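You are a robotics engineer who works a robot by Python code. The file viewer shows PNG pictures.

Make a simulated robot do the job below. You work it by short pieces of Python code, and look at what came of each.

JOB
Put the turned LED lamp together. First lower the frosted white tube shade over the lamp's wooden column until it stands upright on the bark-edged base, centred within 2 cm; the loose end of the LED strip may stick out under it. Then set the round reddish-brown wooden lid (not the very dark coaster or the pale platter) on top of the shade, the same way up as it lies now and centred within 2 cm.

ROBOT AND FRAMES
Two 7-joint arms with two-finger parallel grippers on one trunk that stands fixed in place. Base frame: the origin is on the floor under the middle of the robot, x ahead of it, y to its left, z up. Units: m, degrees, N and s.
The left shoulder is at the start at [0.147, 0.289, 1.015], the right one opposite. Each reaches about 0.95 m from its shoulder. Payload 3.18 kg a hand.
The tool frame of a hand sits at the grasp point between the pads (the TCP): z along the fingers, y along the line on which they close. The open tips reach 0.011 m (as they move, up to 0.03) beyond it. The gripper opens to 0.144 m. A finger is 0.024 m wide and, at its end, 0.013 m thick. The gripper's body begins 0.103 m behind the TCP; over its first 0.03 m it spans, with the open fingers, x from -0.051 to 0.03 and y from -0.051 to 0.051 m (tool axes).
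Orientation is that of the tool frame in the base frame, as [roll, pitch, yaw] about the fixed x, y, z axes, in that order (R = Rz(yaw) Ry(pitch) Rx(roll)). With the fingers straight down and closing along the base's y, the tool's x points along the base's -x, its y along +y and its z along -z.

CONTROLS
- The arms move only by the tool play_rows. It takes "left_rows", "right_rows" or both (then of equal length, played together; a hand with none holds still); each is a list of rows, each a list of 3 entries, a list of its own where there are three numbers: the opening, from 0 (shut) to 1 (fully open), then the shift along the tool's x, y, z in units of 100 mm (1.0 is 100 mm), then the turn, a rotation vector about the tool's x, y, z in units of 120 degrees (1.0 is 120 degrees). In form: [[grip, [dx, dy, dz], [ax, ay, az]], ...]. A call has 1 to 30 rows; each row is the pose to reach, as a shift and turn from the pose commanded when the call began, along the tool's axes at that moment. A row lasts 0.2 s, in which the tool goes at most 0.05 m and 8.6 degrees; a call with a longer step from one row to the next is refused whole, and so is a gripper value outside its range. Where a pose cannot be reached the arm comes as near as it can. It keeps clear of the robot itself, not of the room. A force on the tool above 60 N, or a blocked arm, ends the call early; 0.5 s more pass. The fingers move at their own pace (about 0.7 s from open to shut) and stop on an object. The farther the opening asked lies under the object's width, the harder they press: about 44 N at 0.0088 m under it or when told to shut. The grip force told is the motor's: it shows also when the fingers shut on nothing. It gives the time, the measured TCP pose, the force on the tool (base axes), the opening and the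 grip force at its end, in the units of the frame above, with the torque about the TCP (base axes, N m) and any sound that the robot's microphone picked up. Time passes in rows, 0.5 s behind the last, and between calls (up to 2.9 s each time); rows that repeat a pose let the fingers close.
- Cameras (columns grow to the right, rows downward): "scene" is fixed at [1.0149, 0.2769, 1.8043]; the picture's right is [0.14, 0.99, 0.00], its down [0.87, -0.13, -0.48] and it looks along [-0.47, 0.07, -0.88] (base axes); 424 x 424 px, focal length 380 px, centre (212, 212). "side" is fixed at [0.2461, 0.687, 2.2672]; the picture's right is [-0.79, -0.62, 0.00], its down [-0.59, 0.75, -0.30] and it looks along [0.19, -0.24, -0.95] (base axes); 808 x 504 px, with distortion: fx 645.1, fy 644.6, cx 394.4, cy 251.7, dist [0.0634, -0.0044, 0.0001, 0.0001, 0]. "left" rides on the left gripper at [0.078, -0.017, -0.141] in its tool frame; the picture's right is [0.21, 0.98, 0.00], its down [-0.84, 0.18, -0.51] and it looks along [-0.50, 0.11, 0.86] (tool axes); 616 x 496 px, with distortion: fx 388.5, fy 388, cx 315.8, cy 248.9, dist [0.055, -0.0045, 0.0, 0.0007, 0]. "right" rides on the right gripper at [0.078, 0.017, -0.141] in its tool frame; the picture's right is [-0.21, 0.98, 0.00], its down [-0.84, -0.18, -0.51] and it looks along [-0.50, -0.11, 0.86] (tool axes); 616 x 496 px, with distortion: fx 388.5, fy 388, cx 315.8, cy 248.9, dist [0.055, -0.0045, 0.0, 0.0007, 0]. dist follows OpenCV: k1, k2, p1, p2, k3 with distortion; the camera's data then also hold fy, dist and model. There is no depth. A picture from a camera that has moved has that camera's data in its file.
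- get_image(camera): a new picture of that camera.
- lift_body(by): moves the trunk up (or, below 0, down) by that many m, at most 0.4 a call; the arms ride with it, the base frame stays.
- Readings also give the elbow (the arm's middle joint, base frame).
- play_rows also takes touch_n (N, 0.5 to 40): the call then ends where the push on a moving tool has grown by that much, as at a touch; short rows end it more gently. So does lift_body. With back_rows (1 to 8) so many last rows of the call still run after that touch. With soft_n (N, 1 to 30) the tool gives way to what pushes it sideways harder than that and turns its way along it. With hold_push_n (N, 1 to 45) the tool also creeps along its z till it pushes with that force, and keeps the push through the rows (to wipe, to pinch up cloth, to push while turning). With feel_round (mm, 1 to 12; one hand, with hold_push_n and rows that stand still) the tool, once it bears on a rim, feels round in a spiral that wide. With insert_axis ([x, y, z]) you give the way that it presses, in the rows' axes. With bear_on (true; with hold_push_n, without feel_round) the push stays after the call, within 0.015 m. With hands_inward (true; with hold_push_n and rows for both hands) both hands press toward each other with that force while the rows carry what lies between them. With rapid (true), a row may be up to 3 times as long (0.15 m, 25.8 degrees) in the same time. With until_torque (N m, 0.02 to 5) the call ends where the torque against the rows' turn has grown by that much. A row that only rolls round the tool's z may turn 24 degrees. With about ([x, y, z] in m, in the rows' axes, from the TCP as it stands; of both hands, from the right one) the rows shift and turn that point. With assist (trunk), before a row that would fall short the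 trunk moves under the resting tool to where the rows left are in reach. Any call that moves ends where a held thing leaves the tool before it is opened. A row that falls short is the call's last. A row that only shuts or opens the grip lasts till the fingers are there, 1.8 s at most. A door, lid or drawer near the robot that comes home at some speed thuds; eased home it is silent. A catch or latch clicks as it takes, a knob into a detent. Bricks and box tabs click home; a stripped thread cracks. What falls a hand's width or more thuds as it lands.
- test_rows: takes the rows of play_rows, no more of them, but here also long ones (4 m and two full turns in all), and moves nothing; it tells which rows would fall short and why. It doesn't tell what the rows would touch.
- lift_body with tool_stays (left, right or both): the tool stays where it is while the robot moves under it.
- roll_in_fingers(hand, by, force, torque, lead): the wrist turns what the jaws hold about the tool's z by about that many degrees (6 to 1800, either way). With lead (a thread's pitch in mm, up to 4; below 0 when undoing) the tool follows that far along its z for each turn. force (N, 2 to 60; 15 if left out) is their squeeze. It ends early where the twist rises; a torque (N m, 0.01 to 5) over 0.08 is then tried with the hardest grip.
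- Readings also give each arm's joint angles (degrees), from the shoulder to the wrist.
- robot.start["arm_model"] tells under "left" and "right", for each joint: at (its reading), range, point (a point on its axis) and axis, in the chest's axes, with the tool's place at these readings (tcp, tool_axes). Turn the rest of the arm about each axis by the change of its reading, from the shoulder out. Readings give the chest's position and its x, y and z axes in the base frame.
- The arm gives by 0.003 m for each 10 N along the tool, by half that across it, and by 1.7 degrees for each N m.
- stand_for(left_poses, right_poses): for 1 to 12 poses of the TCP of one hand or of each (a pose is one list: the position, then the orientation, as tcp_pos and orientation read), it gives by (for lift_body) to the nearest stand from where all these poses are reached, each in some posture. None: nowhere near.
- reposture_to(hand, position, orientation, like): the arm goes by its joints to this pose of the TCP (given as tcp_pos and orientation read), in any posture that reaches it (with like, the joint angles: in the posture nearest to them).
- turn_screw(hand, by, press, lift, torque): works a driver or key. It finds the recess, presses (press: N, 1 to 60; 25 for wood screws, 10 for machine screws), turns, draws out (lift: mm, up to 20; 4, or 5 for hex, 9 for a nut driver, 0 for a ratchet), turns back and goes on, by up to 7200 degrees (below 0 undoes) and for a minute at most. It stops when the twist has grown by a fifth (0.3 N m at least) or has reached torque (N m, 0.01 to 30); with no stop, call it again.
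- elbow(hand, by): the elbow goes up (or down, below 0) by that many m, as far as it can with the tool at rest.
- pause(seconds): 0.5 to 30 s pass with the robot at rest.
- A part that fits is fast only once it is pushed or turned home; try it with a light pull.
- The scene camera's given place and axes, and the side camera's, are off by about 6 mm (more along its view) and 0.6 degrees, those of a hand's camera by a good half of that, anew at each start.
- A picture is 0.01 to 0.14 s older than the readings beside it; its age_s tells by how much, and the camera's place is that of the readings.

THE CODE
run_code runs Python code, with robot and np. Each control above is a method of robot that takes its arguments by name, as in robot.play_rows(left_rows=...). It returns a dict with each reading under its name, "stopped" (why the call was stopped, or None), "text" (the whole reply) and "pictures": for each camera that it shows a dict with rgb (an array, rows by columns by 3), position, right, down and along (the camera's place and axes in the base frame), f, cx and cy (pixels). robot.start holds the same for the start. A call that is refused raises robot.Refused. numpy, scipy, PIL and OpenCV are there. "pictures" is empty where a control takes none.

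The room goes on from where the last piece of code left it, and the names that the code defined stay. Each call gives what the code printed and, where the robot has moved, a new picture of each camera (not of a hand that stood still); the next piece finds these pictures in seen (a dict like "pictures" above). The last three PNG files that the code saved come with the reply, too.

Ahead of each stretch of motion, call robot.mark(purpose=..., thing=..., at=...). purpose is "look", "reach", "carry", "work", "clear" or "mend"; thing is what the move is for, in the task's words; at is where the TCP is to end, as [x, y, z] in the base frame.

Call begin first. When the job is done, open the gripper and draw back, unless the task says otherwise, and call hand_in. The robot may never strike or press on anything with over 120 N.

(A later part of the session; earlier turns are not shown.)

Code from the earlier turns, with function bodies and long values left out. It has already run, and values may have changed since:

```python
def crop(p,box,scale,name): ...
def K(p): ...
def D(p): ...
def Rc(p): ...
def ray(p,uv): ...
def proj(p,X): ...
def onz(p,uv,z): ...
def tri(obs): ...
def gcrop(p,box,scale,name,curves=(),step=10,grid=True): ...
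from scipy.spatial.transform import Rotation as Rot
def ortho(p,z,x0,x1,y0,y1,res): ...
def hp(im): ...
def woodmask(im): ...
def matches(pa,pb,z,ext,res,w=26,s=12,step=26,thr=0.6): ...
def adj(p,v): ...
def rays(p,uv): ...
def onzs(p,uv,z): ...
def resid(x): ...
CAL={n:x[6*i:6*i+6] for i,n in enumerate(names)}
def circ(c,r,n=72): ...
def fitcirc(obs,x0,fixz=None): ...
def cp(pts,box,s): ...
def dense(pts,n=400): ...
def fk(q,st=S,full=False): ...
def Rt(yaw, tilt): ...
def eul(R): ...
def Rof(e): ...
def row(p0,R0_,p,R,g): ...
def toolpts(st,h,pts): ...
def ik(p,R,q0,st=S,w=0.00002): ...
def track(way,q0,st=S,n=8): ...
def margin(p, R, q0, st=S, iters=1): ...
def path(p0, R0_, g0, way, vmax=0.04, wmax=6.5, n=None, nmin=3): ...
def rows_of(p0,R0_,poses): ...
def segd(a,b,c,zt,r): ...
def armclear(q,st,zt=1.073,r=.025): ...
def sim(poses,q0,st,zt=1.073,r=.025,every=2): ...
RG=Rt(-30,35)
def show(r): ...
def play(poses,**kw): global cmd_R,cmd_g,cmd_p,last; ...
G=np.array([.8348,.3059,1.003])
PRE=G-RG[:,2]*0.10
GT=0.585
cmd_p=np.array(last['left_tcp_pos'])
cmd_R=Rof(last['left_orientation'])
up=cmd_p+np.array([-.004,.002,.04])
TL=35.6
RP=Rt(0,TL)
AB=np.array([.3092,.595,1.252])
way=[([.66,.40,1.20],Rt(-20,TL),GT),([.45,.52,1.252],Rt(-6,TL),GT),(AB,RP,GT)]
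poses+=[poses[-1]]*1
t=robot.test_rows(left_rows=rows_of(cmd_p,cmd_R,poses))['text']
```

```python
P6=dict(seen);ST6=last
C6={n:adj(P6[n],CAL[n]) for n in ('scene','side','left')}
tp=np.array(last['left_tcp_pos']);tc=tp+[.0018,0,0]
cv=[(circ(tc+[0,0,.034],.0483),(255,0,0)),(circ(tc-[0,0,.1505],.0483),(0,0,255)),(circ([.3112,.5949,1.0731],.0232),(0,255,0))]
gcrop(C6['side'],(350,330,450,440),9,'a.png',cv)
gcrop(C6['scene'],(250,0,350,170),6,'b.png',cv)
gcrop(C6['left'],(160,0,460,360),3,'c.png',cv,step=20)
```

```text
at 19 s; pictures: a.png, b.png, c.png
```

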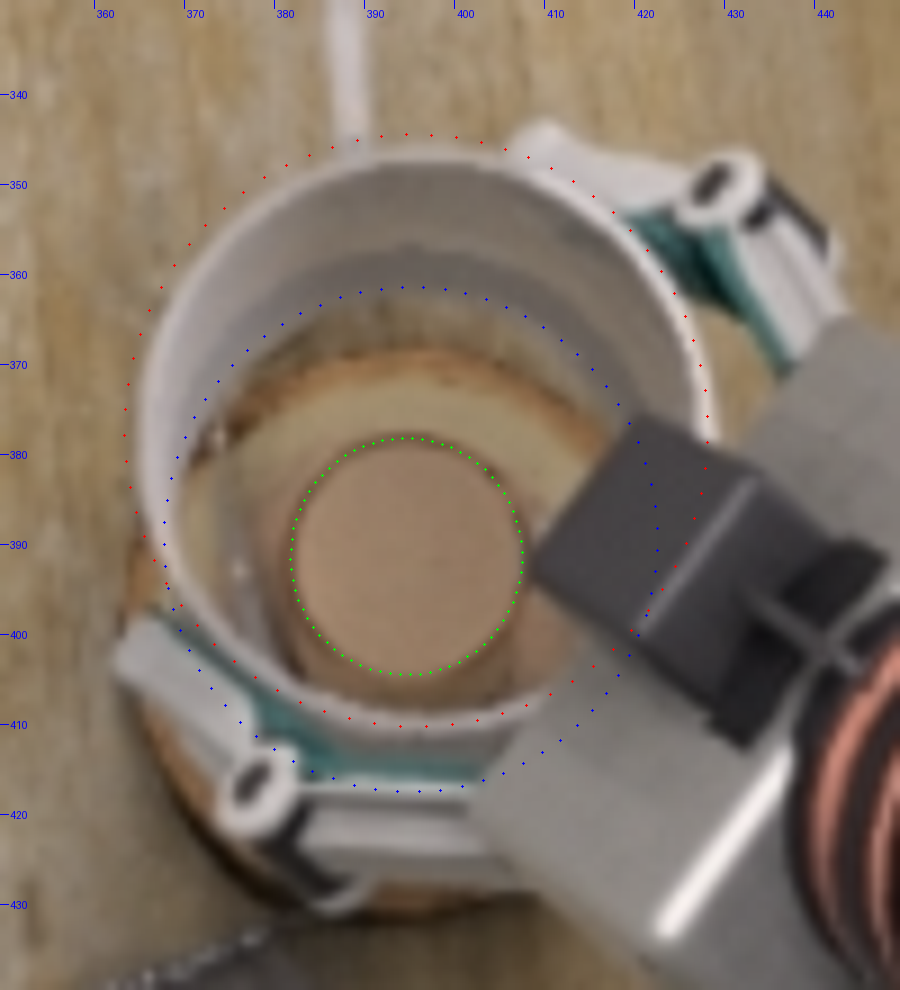

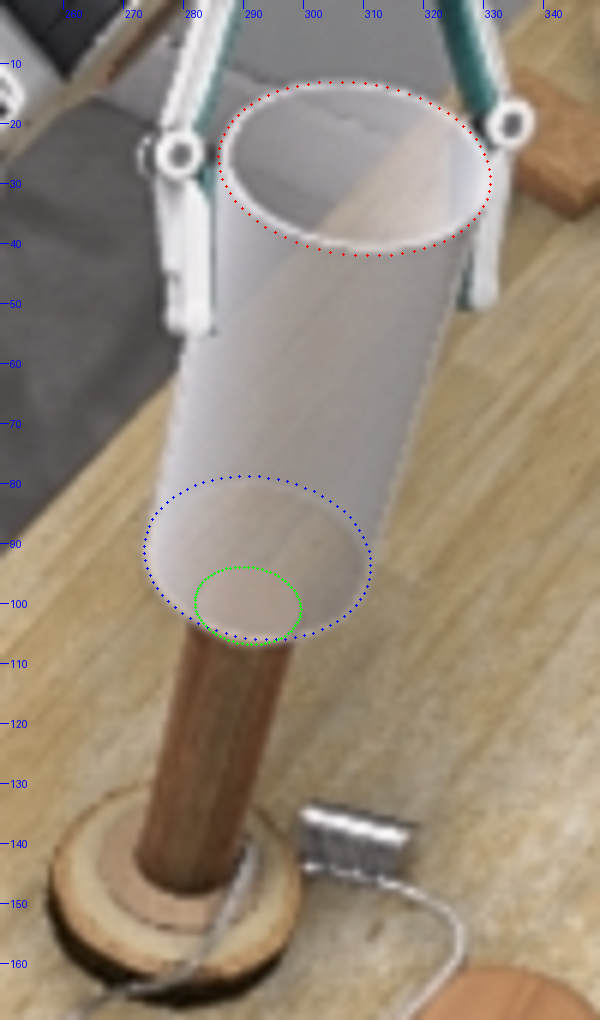

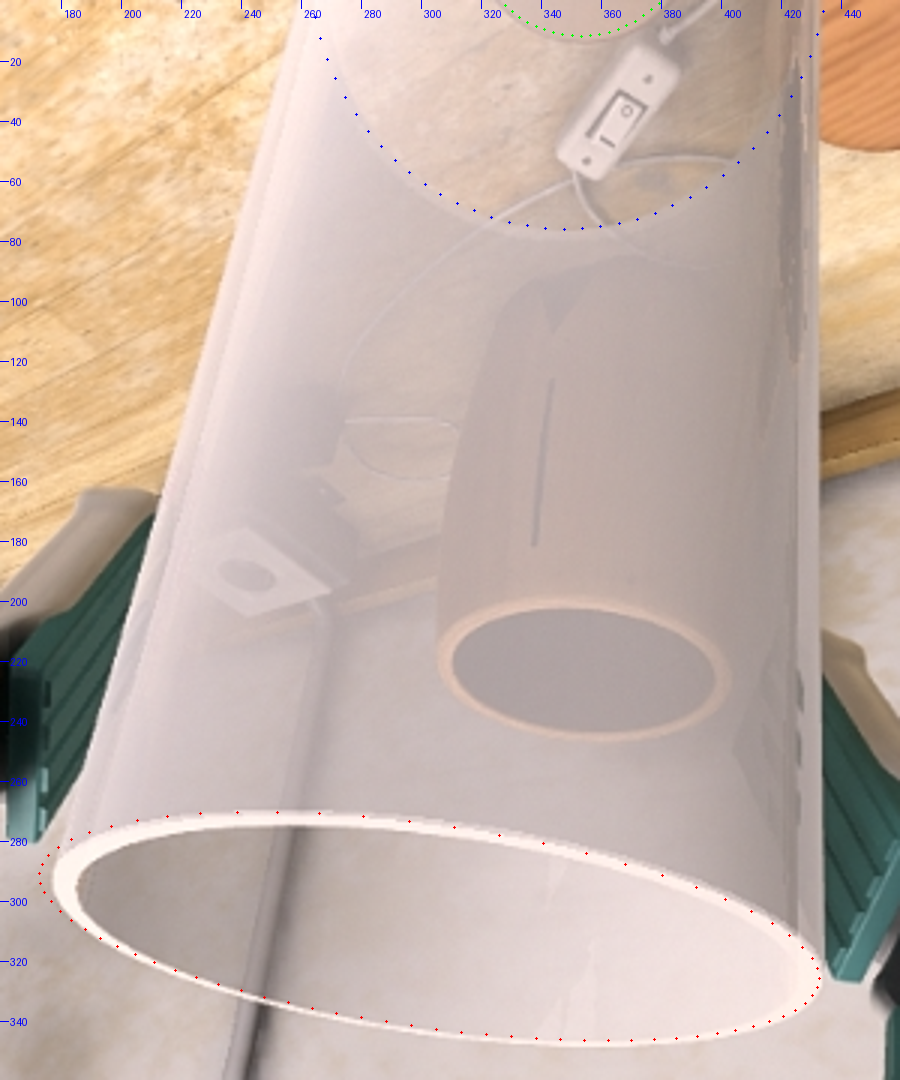

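```python
off=np.array(last['left_tcp_pos'])-cmd_p;print(off)
XY=np.array([.3102,.5958])
D1=np.r_[XY,1.068]
poses=path(cmd_p,cmd_R,GT,[(D1,RP,GT)],vmax=0.024)
poses+=[poses[-1]]*2
robot.mark(purpose='carry',thing='frosted white tube shade',at=[float(XY[0]),float(XY[1]),1.045])
r=play(poses)
```

```text
[ 0.0003 -0.0014  0.0005]
time: 21.8
left_tcp_pos: [0.3117, 0.5958, 1.0687]
left_orientation: [179.9, 35.4, 179.7]
left_wrist_force: [0.5, -0.1, -1.3]
left_mean force: [0.59, 0.3, -1.79]
left_torque: [-0.04, 0.02, 0.01]
left_gripper_width: 0.0948
left_grasp_force: 43.8
left_joint angles: [127.4, 124.6, -41.6, 120.6, -111.1, 131.0, 137.8]
left_elbow: [-0.0424, 0.6012, 1.0099]
right_tcp_pos: [0.4193, 0.0112, 1.2045]
right_orientation: [179.9, 0.0, -180.0]
right_wrist_force: [-0.4, 0.6, -1.1]
right_mean force: [-0.03, 0.06, 0.36]
right_torque: [0.01, 0.0, 0.0]
right_gripper_width: 0.1438
right_grasp_force: 0.2
right_joint angles: [169.5, 4.8, -79.6, 73.9, -100.7, 147.7, -155.3]
right_elbow: [0.3694, -0.2862, 1.3045]
left joints allow a turn about the tool's z of: [310.0, -50.0]
trunk travel left (down, up): [-0.103, 0.266]
chest position: [0.1294, 0.0002, 1.0248]
chest axes: [[0.8817, -0.0001, -0.4718], [0.0, 1.0, -0.0001], [0.4718, 0.0001, 0.8817]]
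at 22 s; pictures: scene, left, side
```

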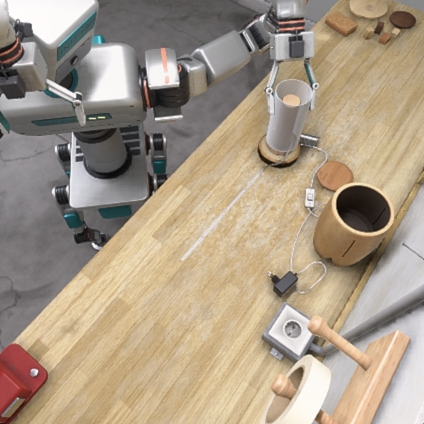

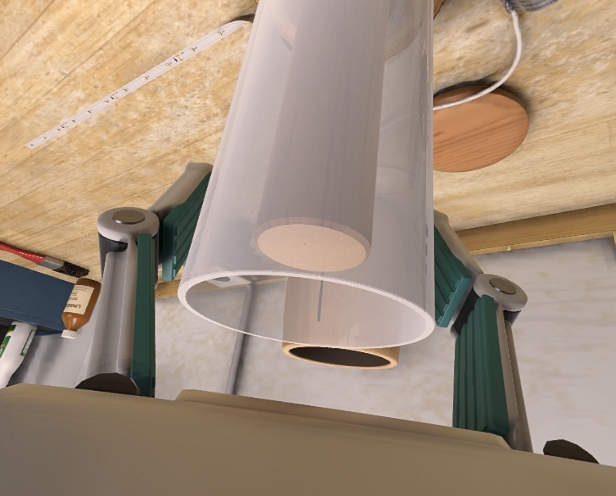

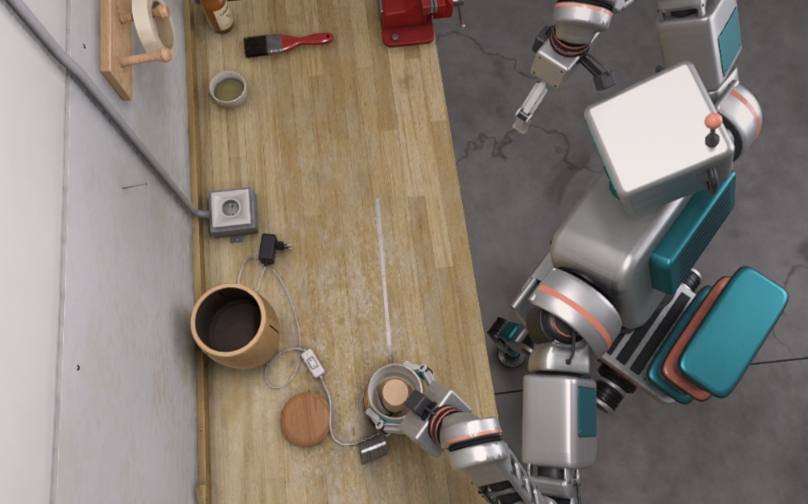

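```python
P7=dict(seen);ST7=last
C7={n:adj(P7[n],CAL[n]) for n in ('scene','side','left')}
tp=np.array(last['left_tcp_pos']);tc=tp+[.0018,0,0]
cv=[(circ(tc+[0,0,.034],.0478),(255,0,0)),(circ(tc-[0,0,.1505],.0478),(0,0,255)),(circ([.3112,.5949,1.0731],.0232),(0,255,0))]
gcrop(C7['side'],(350,340,450,440),9,'a.png',cv)
gcrop(C7['scene'],(240,65,340,185),8,'b.png',cv)
gcrop(C7['left'],(160,0,560,360),3,'c.png',cv+[(circ([.4335,.7365,.8704],.0543),(0,255,255))],step=20)
```

```text
at 22 s; pictures: a.png, b.png, c.png
```

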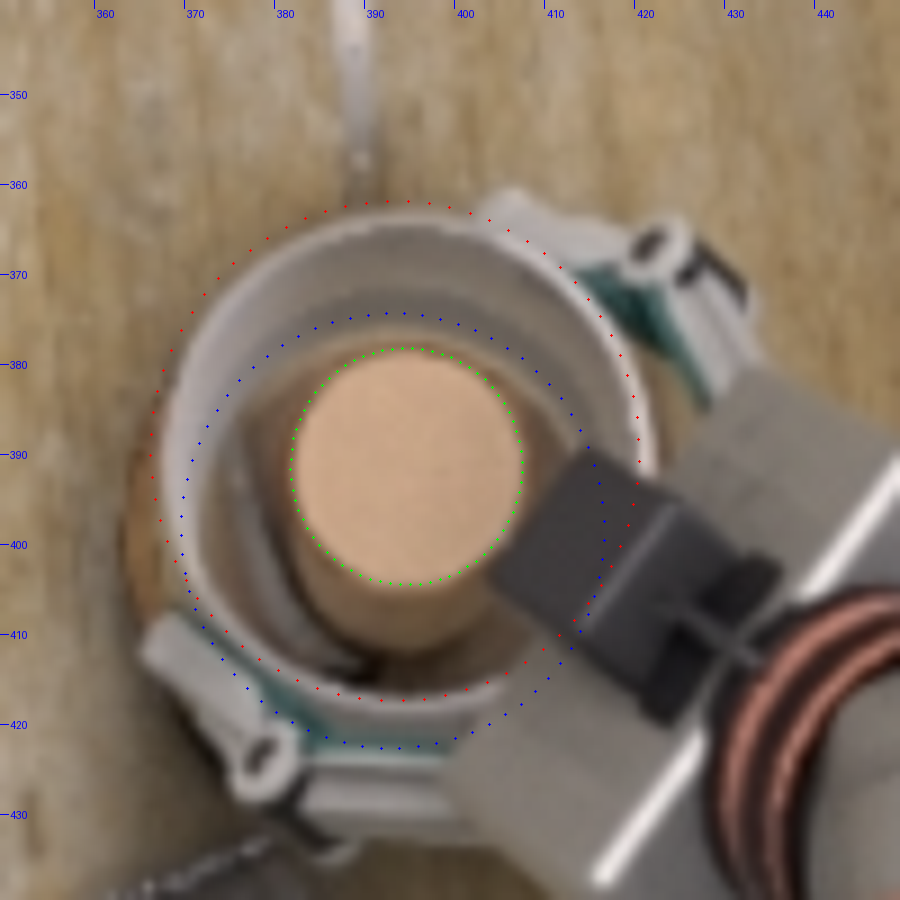

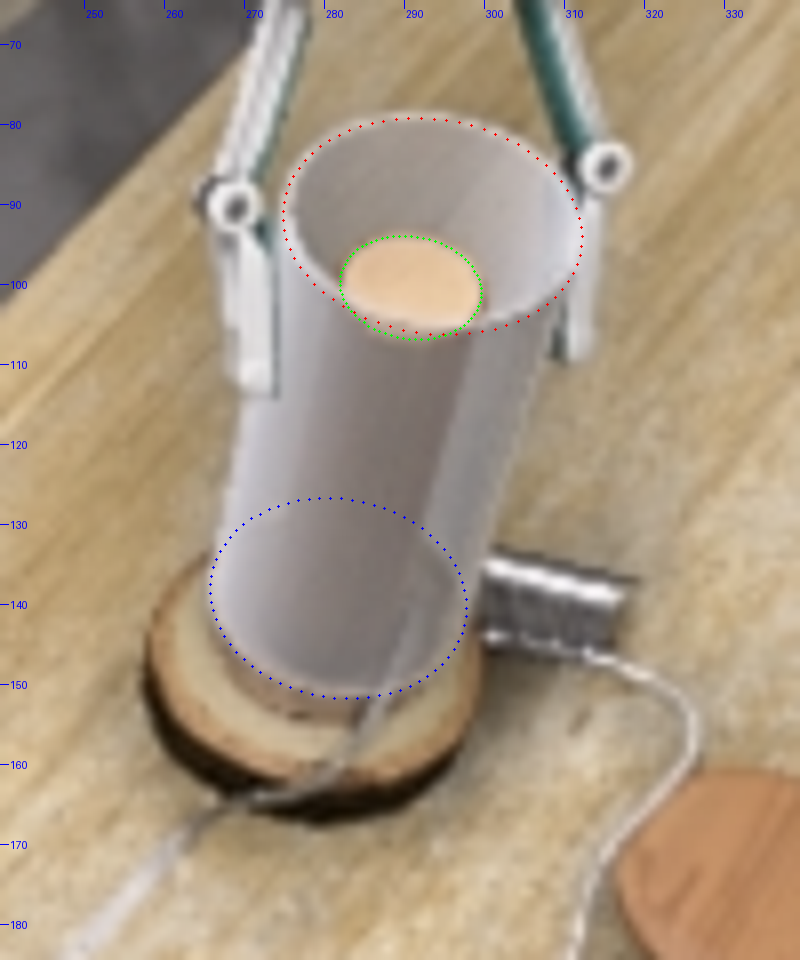

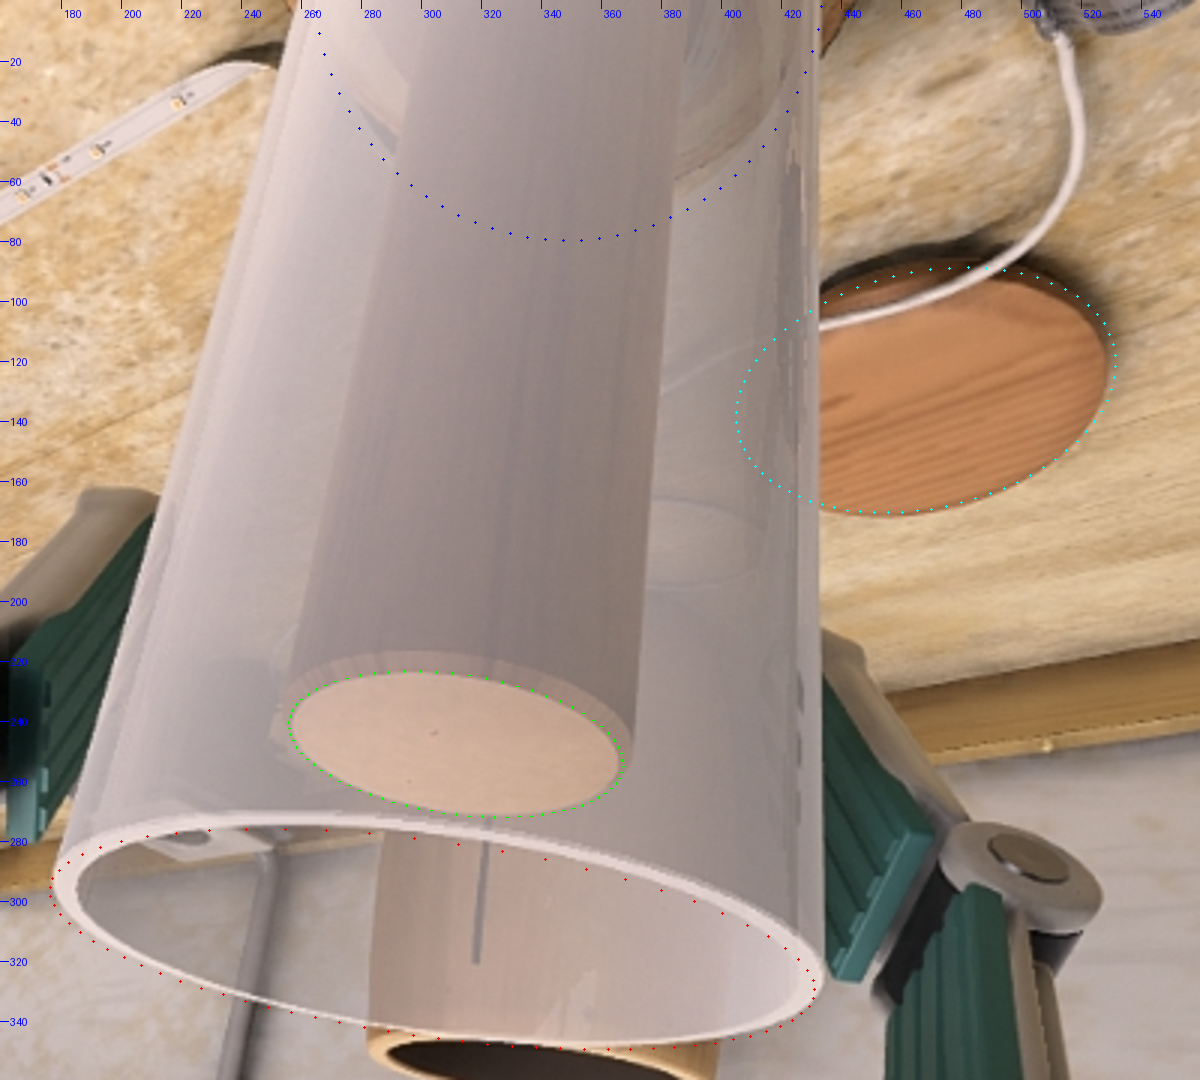

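```python
p0=cmd_p.copy()
poses=[(p0+np.array([-0.0006*min(1,k/4),0,-0.003*k]),RP,GT) for k in range(1,14)]
robot.mark(purpose='carry',thing='frosted white tube shade',at=[float(XY[0]),float(XY[1]),1.045])
r=play(poses,touch_n=4.0)
```

```text
time: 24.1
left_tcp_pos: [0.3083, 0.5967, 1.0489]
left_orientation: [179.8, 35.2, 179.9]
left_wrist_force: [-0.7, 0.0, -1.6]
left_torque: [0.02, 0.02, -0.03]
left_gripper_width: 0.0948
left_grasp_force: 43.8
left_joint angles: [131.0, 126.4, -45.6, 122.9, -111.0, 129.5, 138.0]
left_elbow: [-0.0508, 0.5953, 0.9912]
right_tcp_pos: [0.4191, 0.0109, 1.2045]
right_orientation: [179.9, 0.0, 179.9]
right_wrist_force: [-0.4, -0.7, -0.2]
right_torque: [0.05, -0.01, 0.0]
right_gripper_width: 0.1434
right_grasp_force: 0.0
right_joint angles: [170.3, 4.7, -79.7, 73.6, -100.7, 148.1, -155.7]
right_elbow: [0.3683, -0.2872, 1.305]
left joints allow a turn about the tool's z of: [310.0, -50.0]
trunk travel left (down, up): [-0.102, 0.268]
chest position: [0.1296, 0.0004, 1.0222]
chest axes: [[0.878, 0.0, -0.4787], [0.0, 1.0, 0.0], [0.4787, 0.0, 0.878]]
stopped in row 9 (left hand): the force on the tool changed by as much as was asked; the commanded pose now lies on the row's line, as far along as the tool got
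at 24 s; pictures: scene, left, side
```

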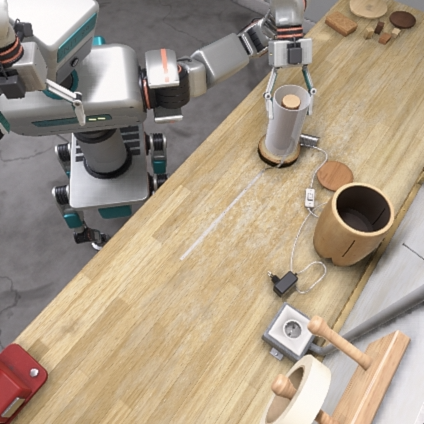

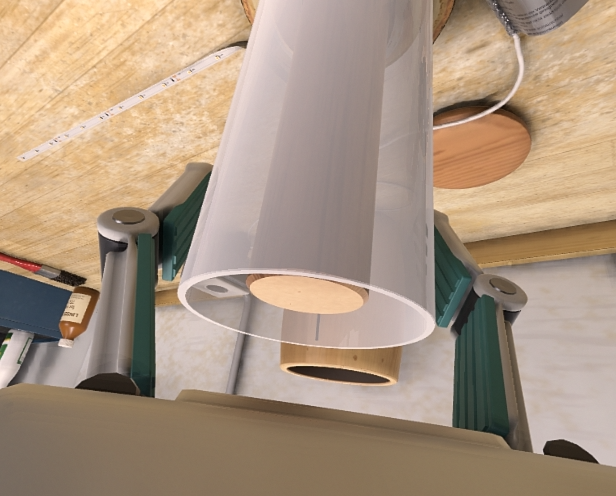

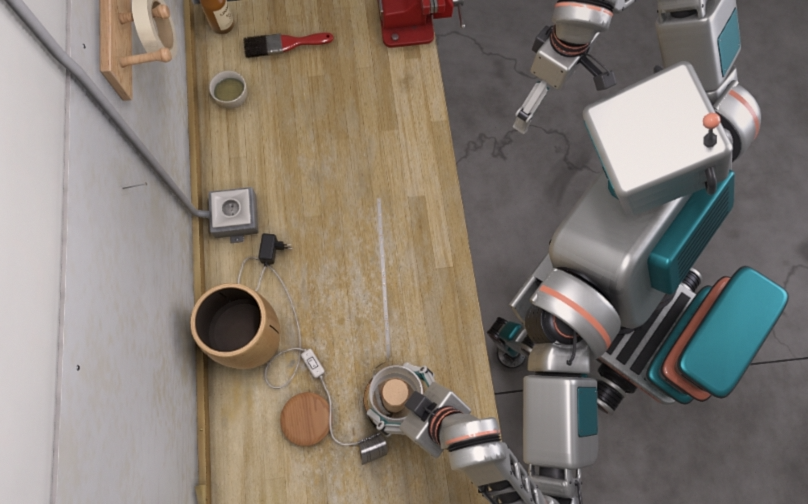

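```python
P8=dict(seen);ST8=last
C8={n:adj(P8[n],CAL[n]) for n in ('scene','side','left')}
tp=np.array(last['left_tcp_pos']);tc=tp+[.0005,0,0]
cv=[(circ(tc+[0,0,.034],.0478),(255,0,0)),(circ(tc-[0,0,.1505],.0478),(0,0,255)),(circ([.3112,.5949,1.0731],.0232),(0,255,0))]
gcrop(C8['side'],(350,340,450,440),9,'a.png',cv)
gcrop(C8['scene'],(240,65,340,185),8,'b.png')
gcrop(C8['left'],(160,0,560,360),3,'c.png',cv,step=20)
```

```text
at 24 s; pictures: a.png, b.png, c.png
```

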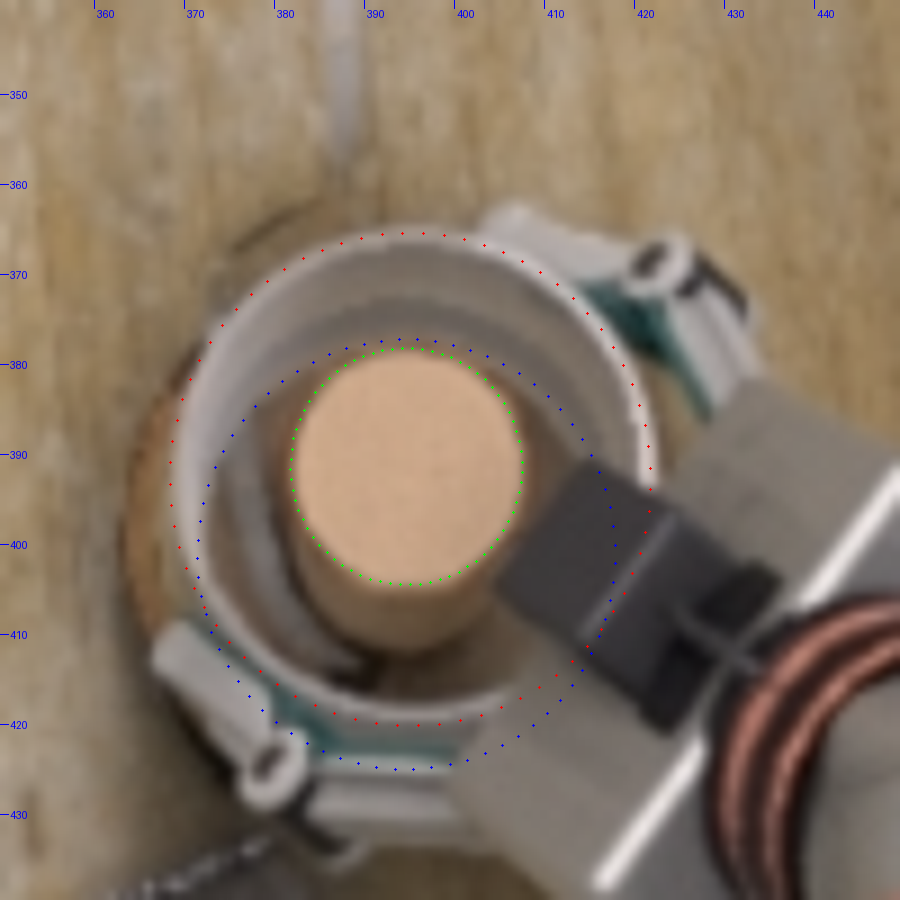

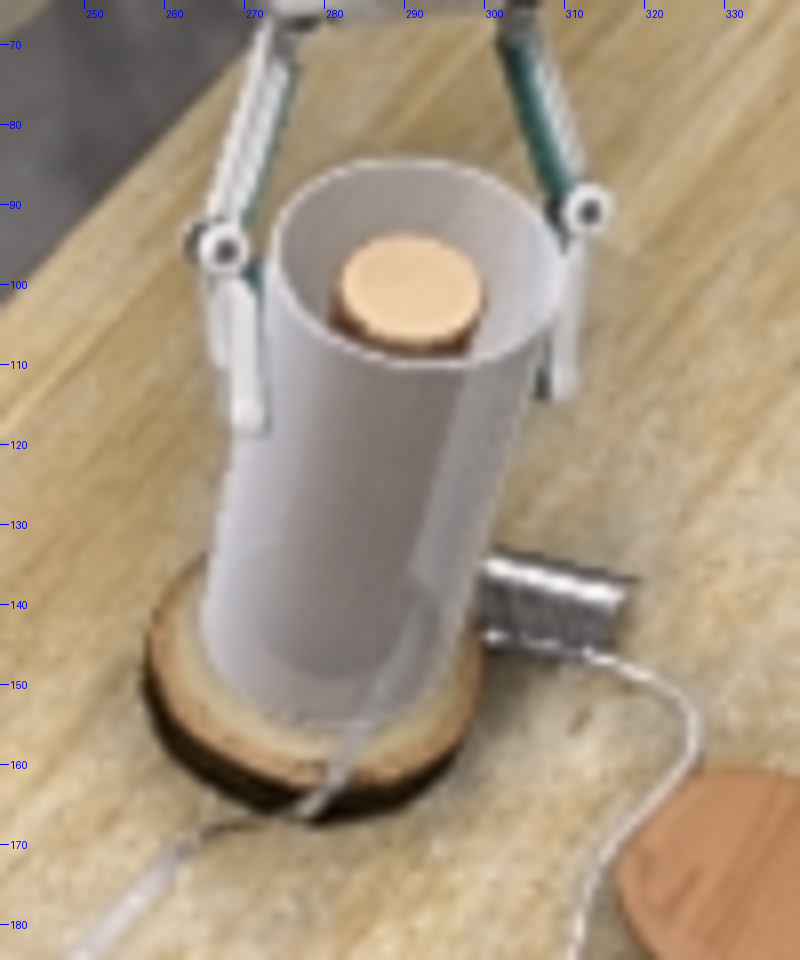

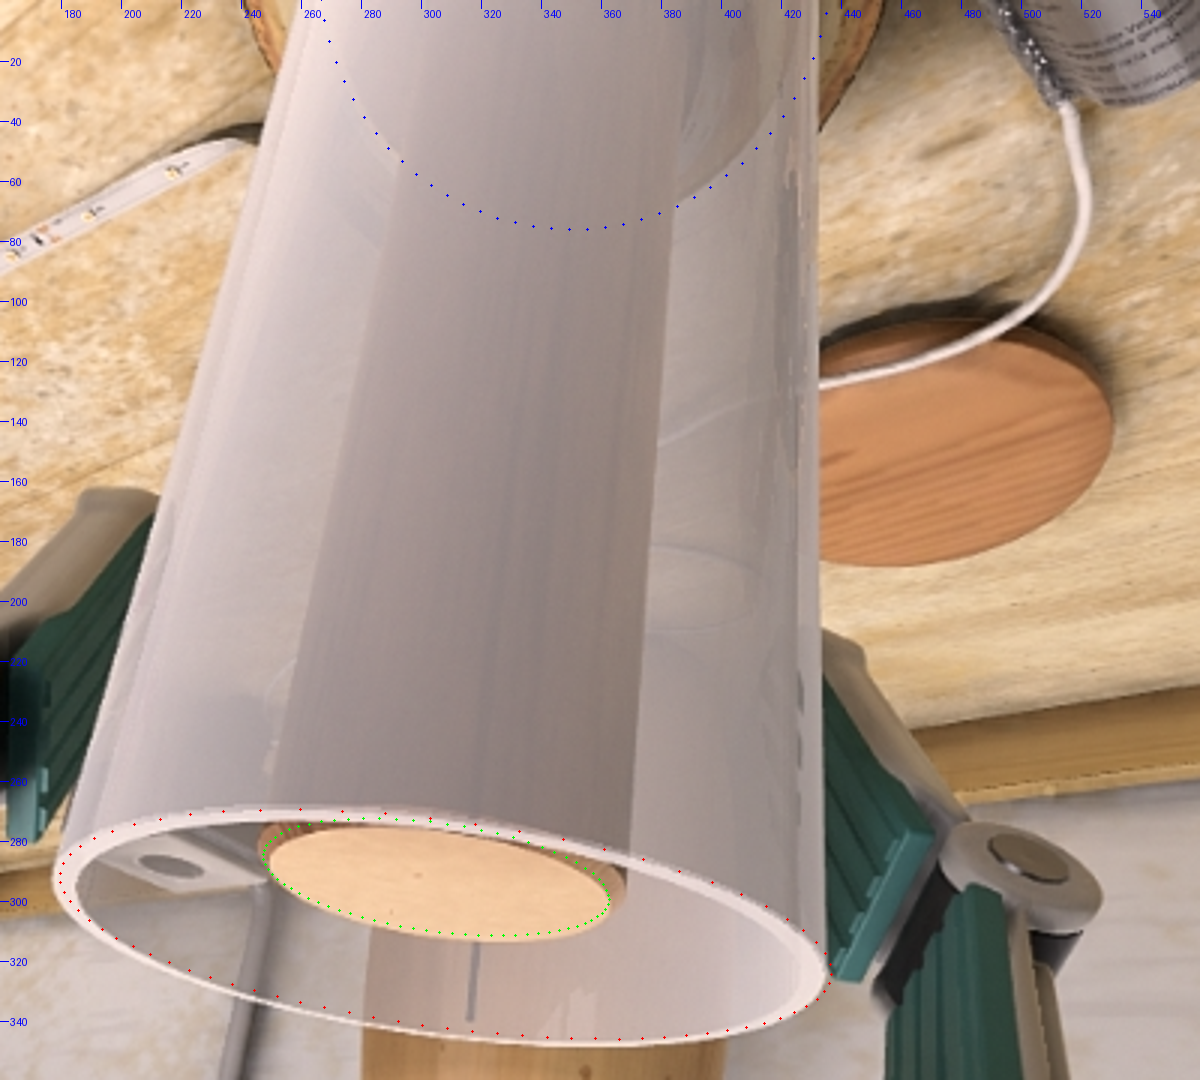

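```python
cmd_R=RP.copy();cmd_p=np.array([0.3096,0.5958,last['left_tcp_pos'][2]])
p1=cmd_p+[0,0,-.001];p2=cmd_p+[0,0,-.002]
robot.mark(purpose='carry',thing='frosted white tube shade',at=[float(v) for v in p2])
r=play([(p1,RP,GT),(p2,RP,GT),(p2,RP,GT),(p2,RP,GT),(p2,RP,GT)])
```

```text
time: 25.4
left_tcp_pos: [0.3085, 0.5965, 1.0473]
left_orientation: [179.8, 35.6, 179.8]
left_wrist_force: [-1.0, 0.5, 3.4]
left_mean force: [-0.92, -0.1, 3.33]
left_torque: [0.0, -0.06, 0.01]
left_gripper_width: 0.0948
left_grasp_force: 43.3
left_joint angles: [131.5, 126.7, -46.1, 123.2, -110.9, 129.1, 138.1]
left_elbow: [-0.0497, 0.5964, 0.9888]
right_tcp_pos: [0.4191, 0.0108, 1.2043]
right_orientation: [179.9, -0.1, -180.0]
right_wrist_force: [0.3, 0.3, -0.7]
right_mean force: [0.43, -0.21, -0.3]
right_torque: [0.03, -0.01, 0.01]
right_gripper_width: 0.1434
right_grasp_force: 0.1
right_joint angles: [170.2, 4.7, -79.7, 73.6, -100.7, 148.1, -155.6]
right_elbow: [0.3683, -0.2872, 1.305]
left joints allow a turn about the tool's z of: [310.0, -50.0]
trunk travel left (down, up): [-0.102, 0.268]
chest position: [0.1294, 0.0002, 1.0223]
chest axes: [[0.8783, 0.0001, -0.4781], [0.0, 1.0, 0.0002], [0.4781, -0.0002, 0.8783]]
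at 25 s; pictures: scene, side
```

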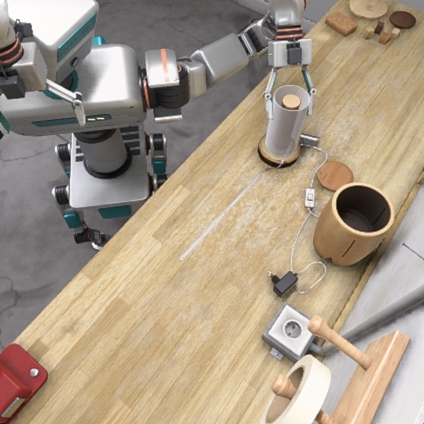

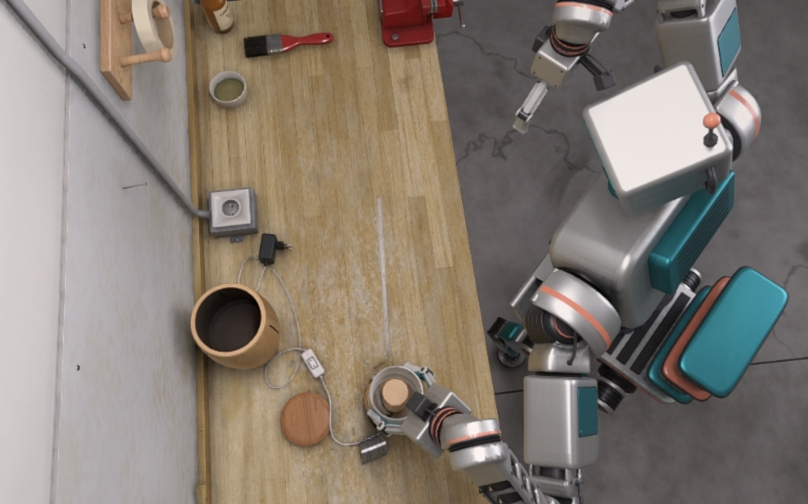

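```python
ST9=last
LID=np.array([.4335,.7365,.872])
def Rl(yaw,tilt=0,side=0): return Rt(yaw,tilt)@Rot.from_euler('x',side,degrees=True).as_matrix()
for yaw,tilt in((56,0),(40,0),(56,-10),(70,0)):
    RL=Rl(yaw,tilt)
    way=[(cmd_p-RP[:,2]*.05+[0,0,.03],RP,1),([.33,.63,1.16],Rt(yaw*.35,22),1),([.42,.725,1.12],Rt(yaw*.9,tilt+4),1),([.4335,.7365,1.0],RL,1),([.4335,.7365,.885],RL,1)]
    poses=path(cmd_p,cmd_R,.85,way)
    print(yaw,tilt,len(poses),robot.test_rows(left_rows=rows_of(cmd_p,cmd_R,poses))['text'])
    q=sim(poses,last['left_joint angles'],last,zt=1.083,r=.048,every=3)
```

```text
56 0 20 every row is in reach
0 [0.306 0.596 1.054] [ 130.  126.  -44.  122. -111.  130.  138.] 0.0 elb [-0.05  0.6   0.99] clr 0.193
3 [0.289 0.601 1.138] [ 109.  126.  -22.  110. -110.  138.  134.] 0.0 elb [-0.05  0.59  1.08] clr 0.254
6 [0.329 0.629 1.16 ] [  83.  127.  -10.  100. -115.  140.  144.] 0.0 elb [-0.01  0.58  1.16] clr 0.25
9 [0.377 0.678 1.15 ] [  61.  126.   -6.   86. -118.  141.  151.] 0.0 elb [0.06 0.58 1.21] clr 0.224
12 [0.424 0.728 1.108] [  40.  124.   -1.   69. -117.  141.  157.] 0.0 elb [0.14 0.59 1.22] clr 0.182
15 [0.434 0.736 0.992] [  50.  111.   -9.   79. -123.  135.  172.] 0.0 elb [0.13 0.63 1.14] clr 0.123
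18 [0.434 0.736 0.893] [ 108.   98.  -60.   88. -144.  141.  172.] 0.0 elb [0.13 0.65 1.03] clr 0.072
19 [0.434 0.736 0.885] [ 116.   98.  -69.   88. -145.  141.  172.] 0.0 elb [0.13 0.65 1.03] clr 0.071
40 0 18 every row is in reach
0 [0.306 0.596 1.054] [ 130.  126.  -44.  122. -111.  130.  138.] 0.0 elb [-0.05  0.6   0.99] clr 0.193
3 [0.291 0.603 1.14 ] [ 107.  126.  -21.  109. -110.  138.  134.] 0.0 elb [-0.05  0.59  1.08] clr 0.254
6 [0.343 0.641 1.159] [  77.  127.  -10.   95. -114.  140.  139.] 0.0 elb [0.01 0.58 1.18] clr 0.244
9 [0.405 0.709 1.136] [  49.  127.   -4.   74. -115.  139.  141.] 0.0 elb [0.1  0.58 1.23] clr 0.204
12 [0.432 0.736 1.033] [  44.  117.   -6.   75. -118.  135.  152.] 0.0 elb [0.13 0.62 1.18] clr 0.152
15 [0.434 0.736 0.916] [  64.  107.  -28.   86. -119.  123.  166.] 0.0 elb [0.12 0.64 1.11] clr 0.089
17 [0.434 0.736 0.885] [  68.  107.  -35.   88. -117.  118.  169.] 0.0 elb [0.11 0.64 1.1 ] clr 0.077
56 -10 21 every row is in reach
0 [0.306 0.596 1.054] [ 130.  126.  -44.  122. -111.  130.  138.] 0.0 elb [-0.05  0.6   0.99] clr 0.193
3 [0.289 0.601 1.138] [ 109.  126.  -22.  110. -111.  138.  134.] 0.0 elb [-0.05  0.59  1.08] clr 0.253
6 [0.329 0.629 1.16 ] [  83.  126.  -10.  100. -115.  140.  144.] 0.0 elb [-0.01  0.58  1.16] clr 0.25
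9 [0.37  0.67  1.153] [  60.  128.   -6.   84. -115.  143.  146.] 0.0 elb [0.06 0.58 1.22] clr 0.227
12 [0.411 0.716 1.131] [  34.  131.   -6.   61. -112.  148.  141.] 0.0 elb [0.16 0.57 1.25] clr 0.191
15 [0.433 0.736 1.031] [  30.  120.   -3.   62. -114.  143.  155.] 0.0 elb [0.17 0.61 1.19] clr 0.147
18 [0.434 0.736 0.916] [  44.  106.  -12.   75. -120.  134.  169.] 0.0 elb [0.15 0.64 1.11] clr 0.092
20 [0.434 0.736 0.885] [  51.  102.  -19.   77. -122.  132.  172.] 0.0 elb [0.15 0.65 1.09] clr 0.083
70 0 22 every row is in reach
0 [0.306 0.596 1.054] [ 130.  126.  -44.  122. -111.  130.  138.] 0.0 elb [-0.05  0.6   0.99] clr 0.193
3 [0.288 0.6   1.137] [ 110.  126.  -22.  111. -110.  138.  135.] 0.0 elb [-0.05  0.59  1.07] clr 0.254
6 [0.321 0.623 1.159] [  87.  126.  -11.  103. -116.  140.  146.] 0.0 elb [-0.02  0.59  1.15] clr 0.253
9 [0.359 0.658 1.156] [  69.  127.   -6.   93. -119.  142.  156.] 0.0 elb [0.03 0.58 1.2 ] clr 0.234
12 [0.4   0.704 1.14 ] [  50.  126.   -2.   77. -120.  142.  163.] 0.0 elb [0.1  0.58 1.22] clr 0.205
15 [0.429 0.733 1.068] [  41.  116.    3.   72. -130.  147.  172.] 0.0 elb [0.14 0.61 1.18] clr 0.158
18 [0.434 0.736 0.952] [  78.   97.  -23.   83. -156.  157.  172.] 0.0 elb [0.14 0.65 1.05] clr 0.081
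21 [0.434 0.736 0.885] [ 162.   98. -107.   88. -164.  157.  172.] 0.0017 elb [0.14 0.65 0.99] clr 0.071
at 25 s; pictures: scene, side
```

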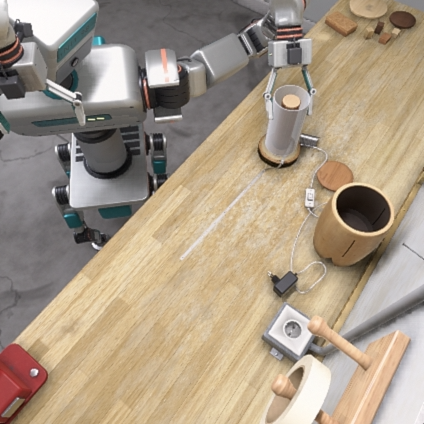

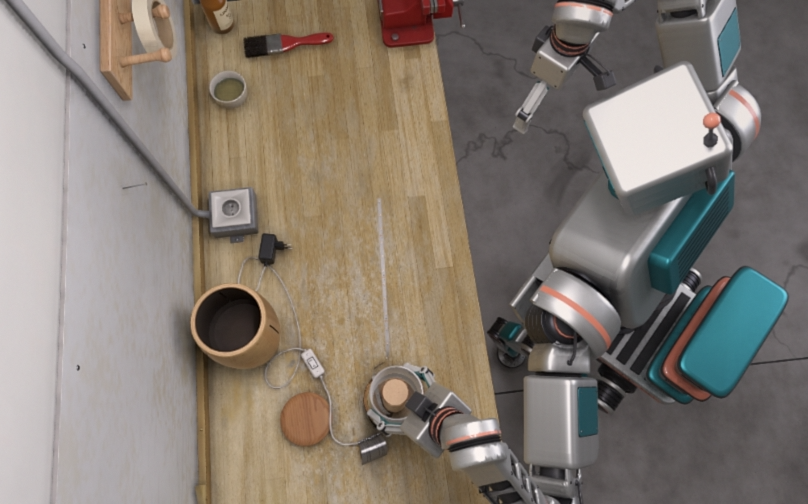

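```python
for yaw,tilt in((-124,0),(-115,0),(-105,0),(42,0)):
    RL=Rl(yaw,tilt)
    Rm=lambda f,t: Rot.from_euler('y',-t,degrees=True).as_matrix()@Rt(yaw*f,0)
    way=[(cmd_p-RP[:,2]*.05+[0,0,.03],RP,1),([.33,.63,1.17],Rm(.3,24),1),([.42,.725,1.14],Rm(.85,6),1),([.4335,.7365,1.0],RL,1),([.4335,.7365,.885],RL,1)]
    poses=path(cmd_p,cmd_R,.85,way,wmax=7.8)
    print(yaw,tilt,len(poses),robot.test_rows(left_rows=rows_of(cmd_p,cmd_R,poses[-30:]))['text'])
    q=sim(poses,last['left_joint angles'],last,zt=1.083,r=.048,every=4)
    pp=path(poses[-1][0],RL,1,[([.44,.744,1.0],RL,1),([.42,.72,1.14],RL,1),([.311,.595,1.14],RL,1),([.311,.595,1.11],RL,1)])
    q=sim(pp,q,last,zt=1.083,r=.048,every=5)
```

```text
-124 0 26 every row is in reach
0 [0.306 0.596 1.054] [ 130.  126.  -44.  122. -111.  130.  138.] 0.0 elb [-0.05  0.6   0.99] clr 0.193
4 [0.296 0.606 1.152] [ 102.  126.  -19.  105. -107.  138.  117.] 0.0 elb [-0.04  0.59  1.1 ] clr 0.26
8 [0.335 0.634 1.17 ] [  80.  129.  -13.   93. -105.  135.   83.] 0.0 elb [-0.01  0.58  1.17] clr 0.253
12 [0.377 0.678 1.164] [  62.  130.  -11.   80. -102.  133.   45.] 0.0 elb [0.05 0.57 1.22] clr 0.235
16 [0.414 0.719 1.146] [ 43. 132. -10.  66. -99. 133.   7.] 0.0 elb [0.12 0.56 1.25] clr 0.21
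20 [0.433 0.736 1.03 ] [  42.  123.  -13.   75. -102.  124.   -6.] 0.0 elb [0.13 0.6  1.21] clr 0.171
24 [0.434 0.736 0.893] [  56.  112.  -31.   88. -105.  109.    8.] 0.0 elb [0.11 0.63 1.13] clr 0.087
25 [0.434 0.736 0.885] [  57.  112.  -32.   88. -105.  108.    9.] 0.0 elb [0.11 0.63 1.13] clr 0.084
0 [0.435 0.738 0.893] [  56.  112.  -30.   88. -105.  109.    8.] 0.0 elb [0.11 0.63 1.13] clr 0.088
5 [0.436 0.739 1.074] [ 35. 129. -11.  67. -98. 127. -15.] 0.0 elb [0.15 0.58 1.24] clr 0.186
10 [0.337 0.625 1.14 ] [ 58. 141. -17.  90. -97. 137. -10.] 0.0 elb [0.04 0.53 1.27] clr 0.259
13 [0.311 0.595 1.11 ] [ 67. 140. -20. 102. -97. 136.  -2.] 0.0 elb [0.   0.53 1.24] clr 0.252
-115 0 25 every row is in reach
0 [0.306 0.596 1.054] [ 130.  126.  -44.  122. -111.  130.  138.] 0.0 elb [-0.05  0.6   0.99] clr 0.193
4 [0.297 0.607 1.153] [ 101.  126.  -19.  105. -107.  138.  117.] 0.0 elb [-0.04  0.59  1.1 ] clr 0.26
8 [0.339 0.638 1.17 ] [  78.  129.  -12.   92. -105.  135.   83.] 0.0 elb [-0.    0.58  1.18] clr 0.251
12 [0.384 0.685 1.162] [  58.  130.  -11.   77. -102.  133.   44.] 0.0 elb [0.06 0.57 1.23] clr 0.231
16 [0.421 0.726 1.138] [ 39. 132. -10.  64. -99. 133.   6.] 0.0 elb [0.13 0.56 1.25] clr 0.204
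20 [0.434 0.736 0.991] [  46.  119.  -16.   79. -104.  120.    6.] 0.0 elb [0.13 0.61 1.18] clr 0.145
24 [0.434 0.736 0.885] [  58.  112.  -32.   88. -106.  108.   17.] 0.0 elb [0.11 0.63 1.13] clr 0.083
0 [0.435 0.738 0.893] [  56.  112.  -30.   88. -106.  110.   16.] 0.0 elb [0.11 0.63 1.13] clr 0.087
5 [0.436 0.739 1.074] [ 35. 129. -11.  67. -99. 127.  -6.] 0.0 elb [0.15 0.58 1.24] clr 0.185
10 [0.337 0.625 1.14 ] [ 58. 141. -17.  90. -97. 138.  -1.] 0.0 elb [0.04 0.53 1.27] clr 0.258
13 [0.311 0.595 1.11 ] [ 67. 139. -20. 102. -97. 136.   7.] 0.0 elb [0.   0.53 1.24] clr 0.252
-105 0 24 every row is in reach
0 [0.306 0.596 1.054] [ 130.  126.  -44.  122. -111.  130.  138.] 0.0 elb [-0.05  0.6   0.99] clr 0.193
4 [0.298 0.607 1.154] [ 101.  126.  -19.  104. -107.  138.  118.] 0.0 elb [-0.04  0.59  1.1 ] clr 0.26
8 [0.344 0.642 1.169] [  76.  129.  -12.   91. -105.  135.   82.] 0.0 elb [0.   0.58 1.18] clr 0.249
12 [0.391 0.694 1.159] [  55.  131.  -10.   75. -102.  133.   43.] 0.0 elb [0.07 0.57 1.24] clr 0.226
16 [0.427 0.731 1.106] [  39.  129.  -10.   67. -100.  131.   11.] 0.0 elb [0.14 0.57 1.24] clr 0.195
20 [0.434 0.736 0.952] [  50.  116.  -21.   83. -106.  117.   21.] 0.0 elb [0.12 0.62 1.16] clr 0.119
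23 [0.434 0.736 0.885] [  58.  112.  -32.   88. -106.  109.   27.] 0.0 elb [0.11 0.63 1.13] clr 0.083
0 [0.435 0.738 0.893] [  57.  112.  -30.   88. -106.  110.   26.] 0.0 elb [0.11 0.63 1.13] clr 0.087
5 [0.436 0.739 1.074] [ 35. 128. -11.  67. -99. 128.   4.] 0.0 elb [0.15 0.58 1.24] clr 0.185
10 [0.337 0.625 1.14 ] [ 58. 140. -17.  90. -98. 138.   9.] 0.0 elb [0.04 0.53 1.27] clr 0.258
13 [0.311 0.595 1.11 ] [ 67. 139. -19. 102. -98. 137.  16.] 0.0 elb [0.   0.53 1.24] clr 0.251
42 0 18 every row is in reach
0 [0.305 0.596 1.053] [ 130.  126.  -45.  122. -111.  130.  138.] 0.0 elb [-0.05  0.59  0.99] clr 0.193
4 [0.311 0.616 1.162] [  94.  125.  -15.  101. -110.  140.  134.] 0.0 elb [-0.02  0.59  1.12] clr 0.255
8 [0.402 0.706 1.154] [  50.  127.   -4.   71. -111.  140.  138.] 0.0 elb [0.1  0.58 1.23] clr 0.207
12 [0.433 0.736 1.026] [  44.  116.   -7.   75. -117.  134.  155.] 0.0 elb [0.13 0.62 1.17] clr 0.149
16 [0.434 0.736 0.892] [  67.  107.  -33.   88. -117.  119.  171.] 0.0 elb [0.11 0.64 1.1 ] clr 0.08
17 [0.434 0.736 0.885] [  68.  107.  -35.   88. -117.  117.  171.] 0.0 elb [0.11 0.64 1.1 ] clr 0.078
0 [0.435 0.738 0.893] [  66.  107.  -33.   88. -117.  119.  170.] 0.0 elb [0.11 0.64 1.1 ] clr 0.08
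5 [0.436 0.739 1.074] [  36.  124.   -5.   67. -110.  135.  149.] 0.0 elb [0.15 0.59 1.22] clr 0.173
10 [0.337 0.625 1.14 ] [  60.  135.  -13.   90. -108.  147.  153.] 0.0 elb [0.04 0.55 1.25] clr 0.247
13 [0.311 0.595 1.11 ] [  70.  133.  -16.  101. -109.  147.  160.] 0.0 elb [0.01 0.56 1.21] clr 0.239
at 25 s; pictures: scene, side
```

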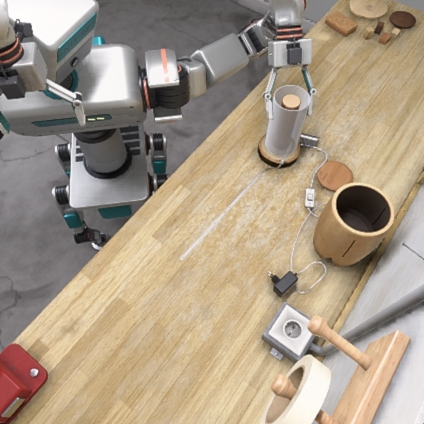

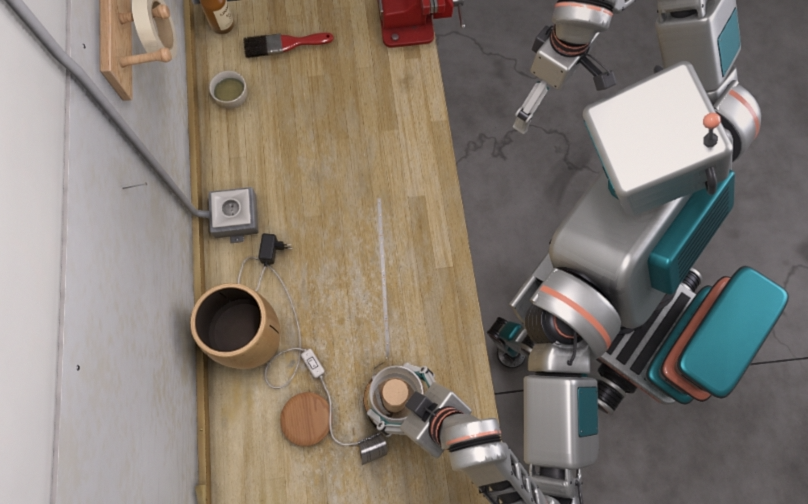

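```python
p0=cmd_p.copy();CL=np.array([.290,.600,1.145])
poses=[(p0+[0,0,.0005],RP,.68),(p0+[0,0,.0008],RP,.76),(p0+[0,0,.001],RP,.88)]
poses+=path(p0+[0,0,.001],RP,.9,[(CL,RP,1.0)],vmax=.03)
robot.mark(purpose='clear',thing='frosted white tube shade',at=[float(v) for v in CL])
r=play(poses)
```

```text
time: 28.9
left_tcp_pos: [0.2896, 0.5998, 1.1438]
left_orientation: [179.7, 35.4, 179.9]
left_wrist_force: [0.5, -0.4, -0.7]
left_torque: [0.03, -0.02, 0.01]
left_gripper_width: 0.1426
left_grasp_force: 0.1
left_joint angles: [111.1, 124.3, -22.2, 108.9, -110.4, 138.9, 130.7]
left_elbow: [-0.0451, 0.5959, 1.0677]
right_tcp_pos: [0.419, 0.0111, 1.2045]
right_orientation: [179.9, 0.0, 179.9]
right_wrist_force: [0.0, 0.9, 0.8]
right_torque: [0.0, 0.02, 0.02]
right_gripper_width: 0.144
right_grasp_force: 0.1
right_joint angles: [170.5, 4.7, -79.7, 73.5, -100.7, 148.2, -155.8]
right_elbow: [0.3679, -0.2849, 1.3]
left joints allow a turn about the tool's z of: [300.0, -50.0]
trunk travel left (down, up): [-0.102, 0.268]
chest position: [0.1299, 0.0004, 1.0217]
chest axes: [[0.8771, 0.0, -0.4802], [0.0, 1.0, 0.0], [0.4802, 0.0, 0.8771]]
at 29 s; pictures: scene, left, side
```

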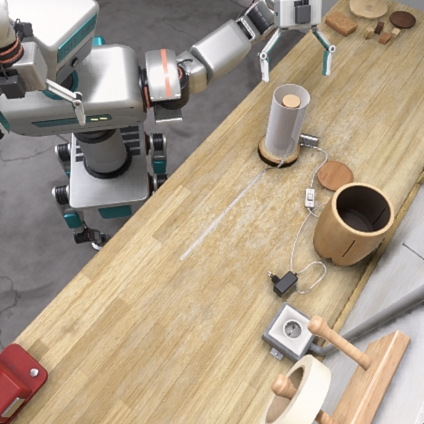

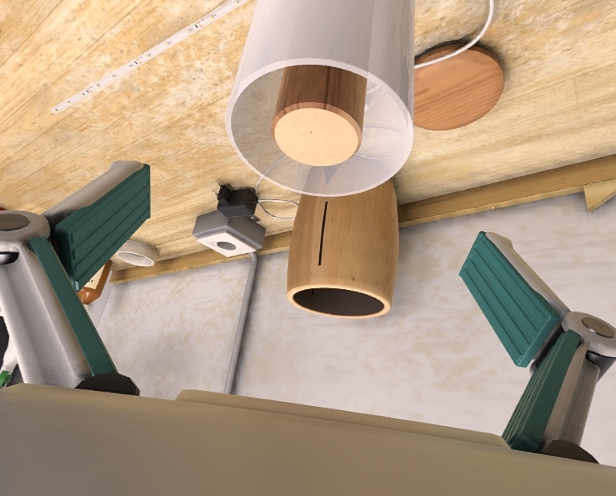

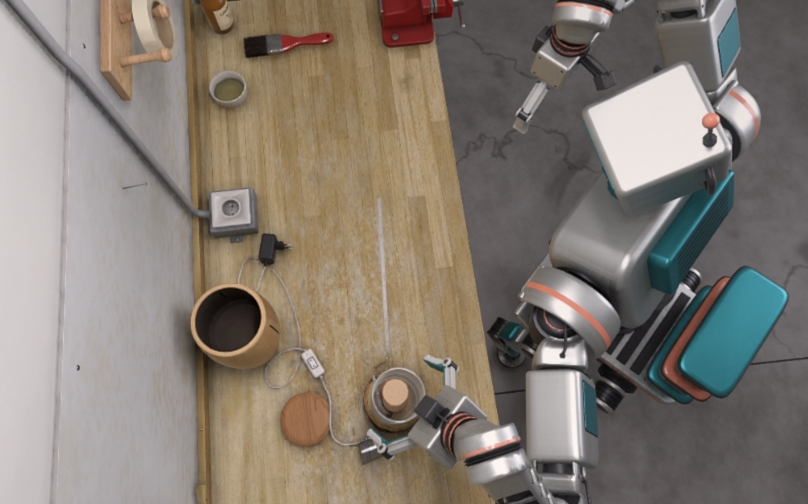

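```python
P10=dict(seen);ST10=last
C10={n:adj(P10[n],CAL[n]) for n in ('scene','side','left')}
cv=[(circ([.3112,.5949,1.081],.0478),(255,0,0)),(circ([.3112,.5949,.896],.0478),(0,0,255)),(circ([.3112,.5949,1.0731],.0232),(0,255,0))]
gcrop(C10['side'],(350,350,450,450),9,'a.png',cv)
gcrop(C10['scene'],(240,65,340,185),8,'b.png',cv)
gcrop(C10['left'],(210,0,520,210),4,'c.png',cv,step=20)
```

```text
at 29 s; pictures: a.png, b.png, c.png
```

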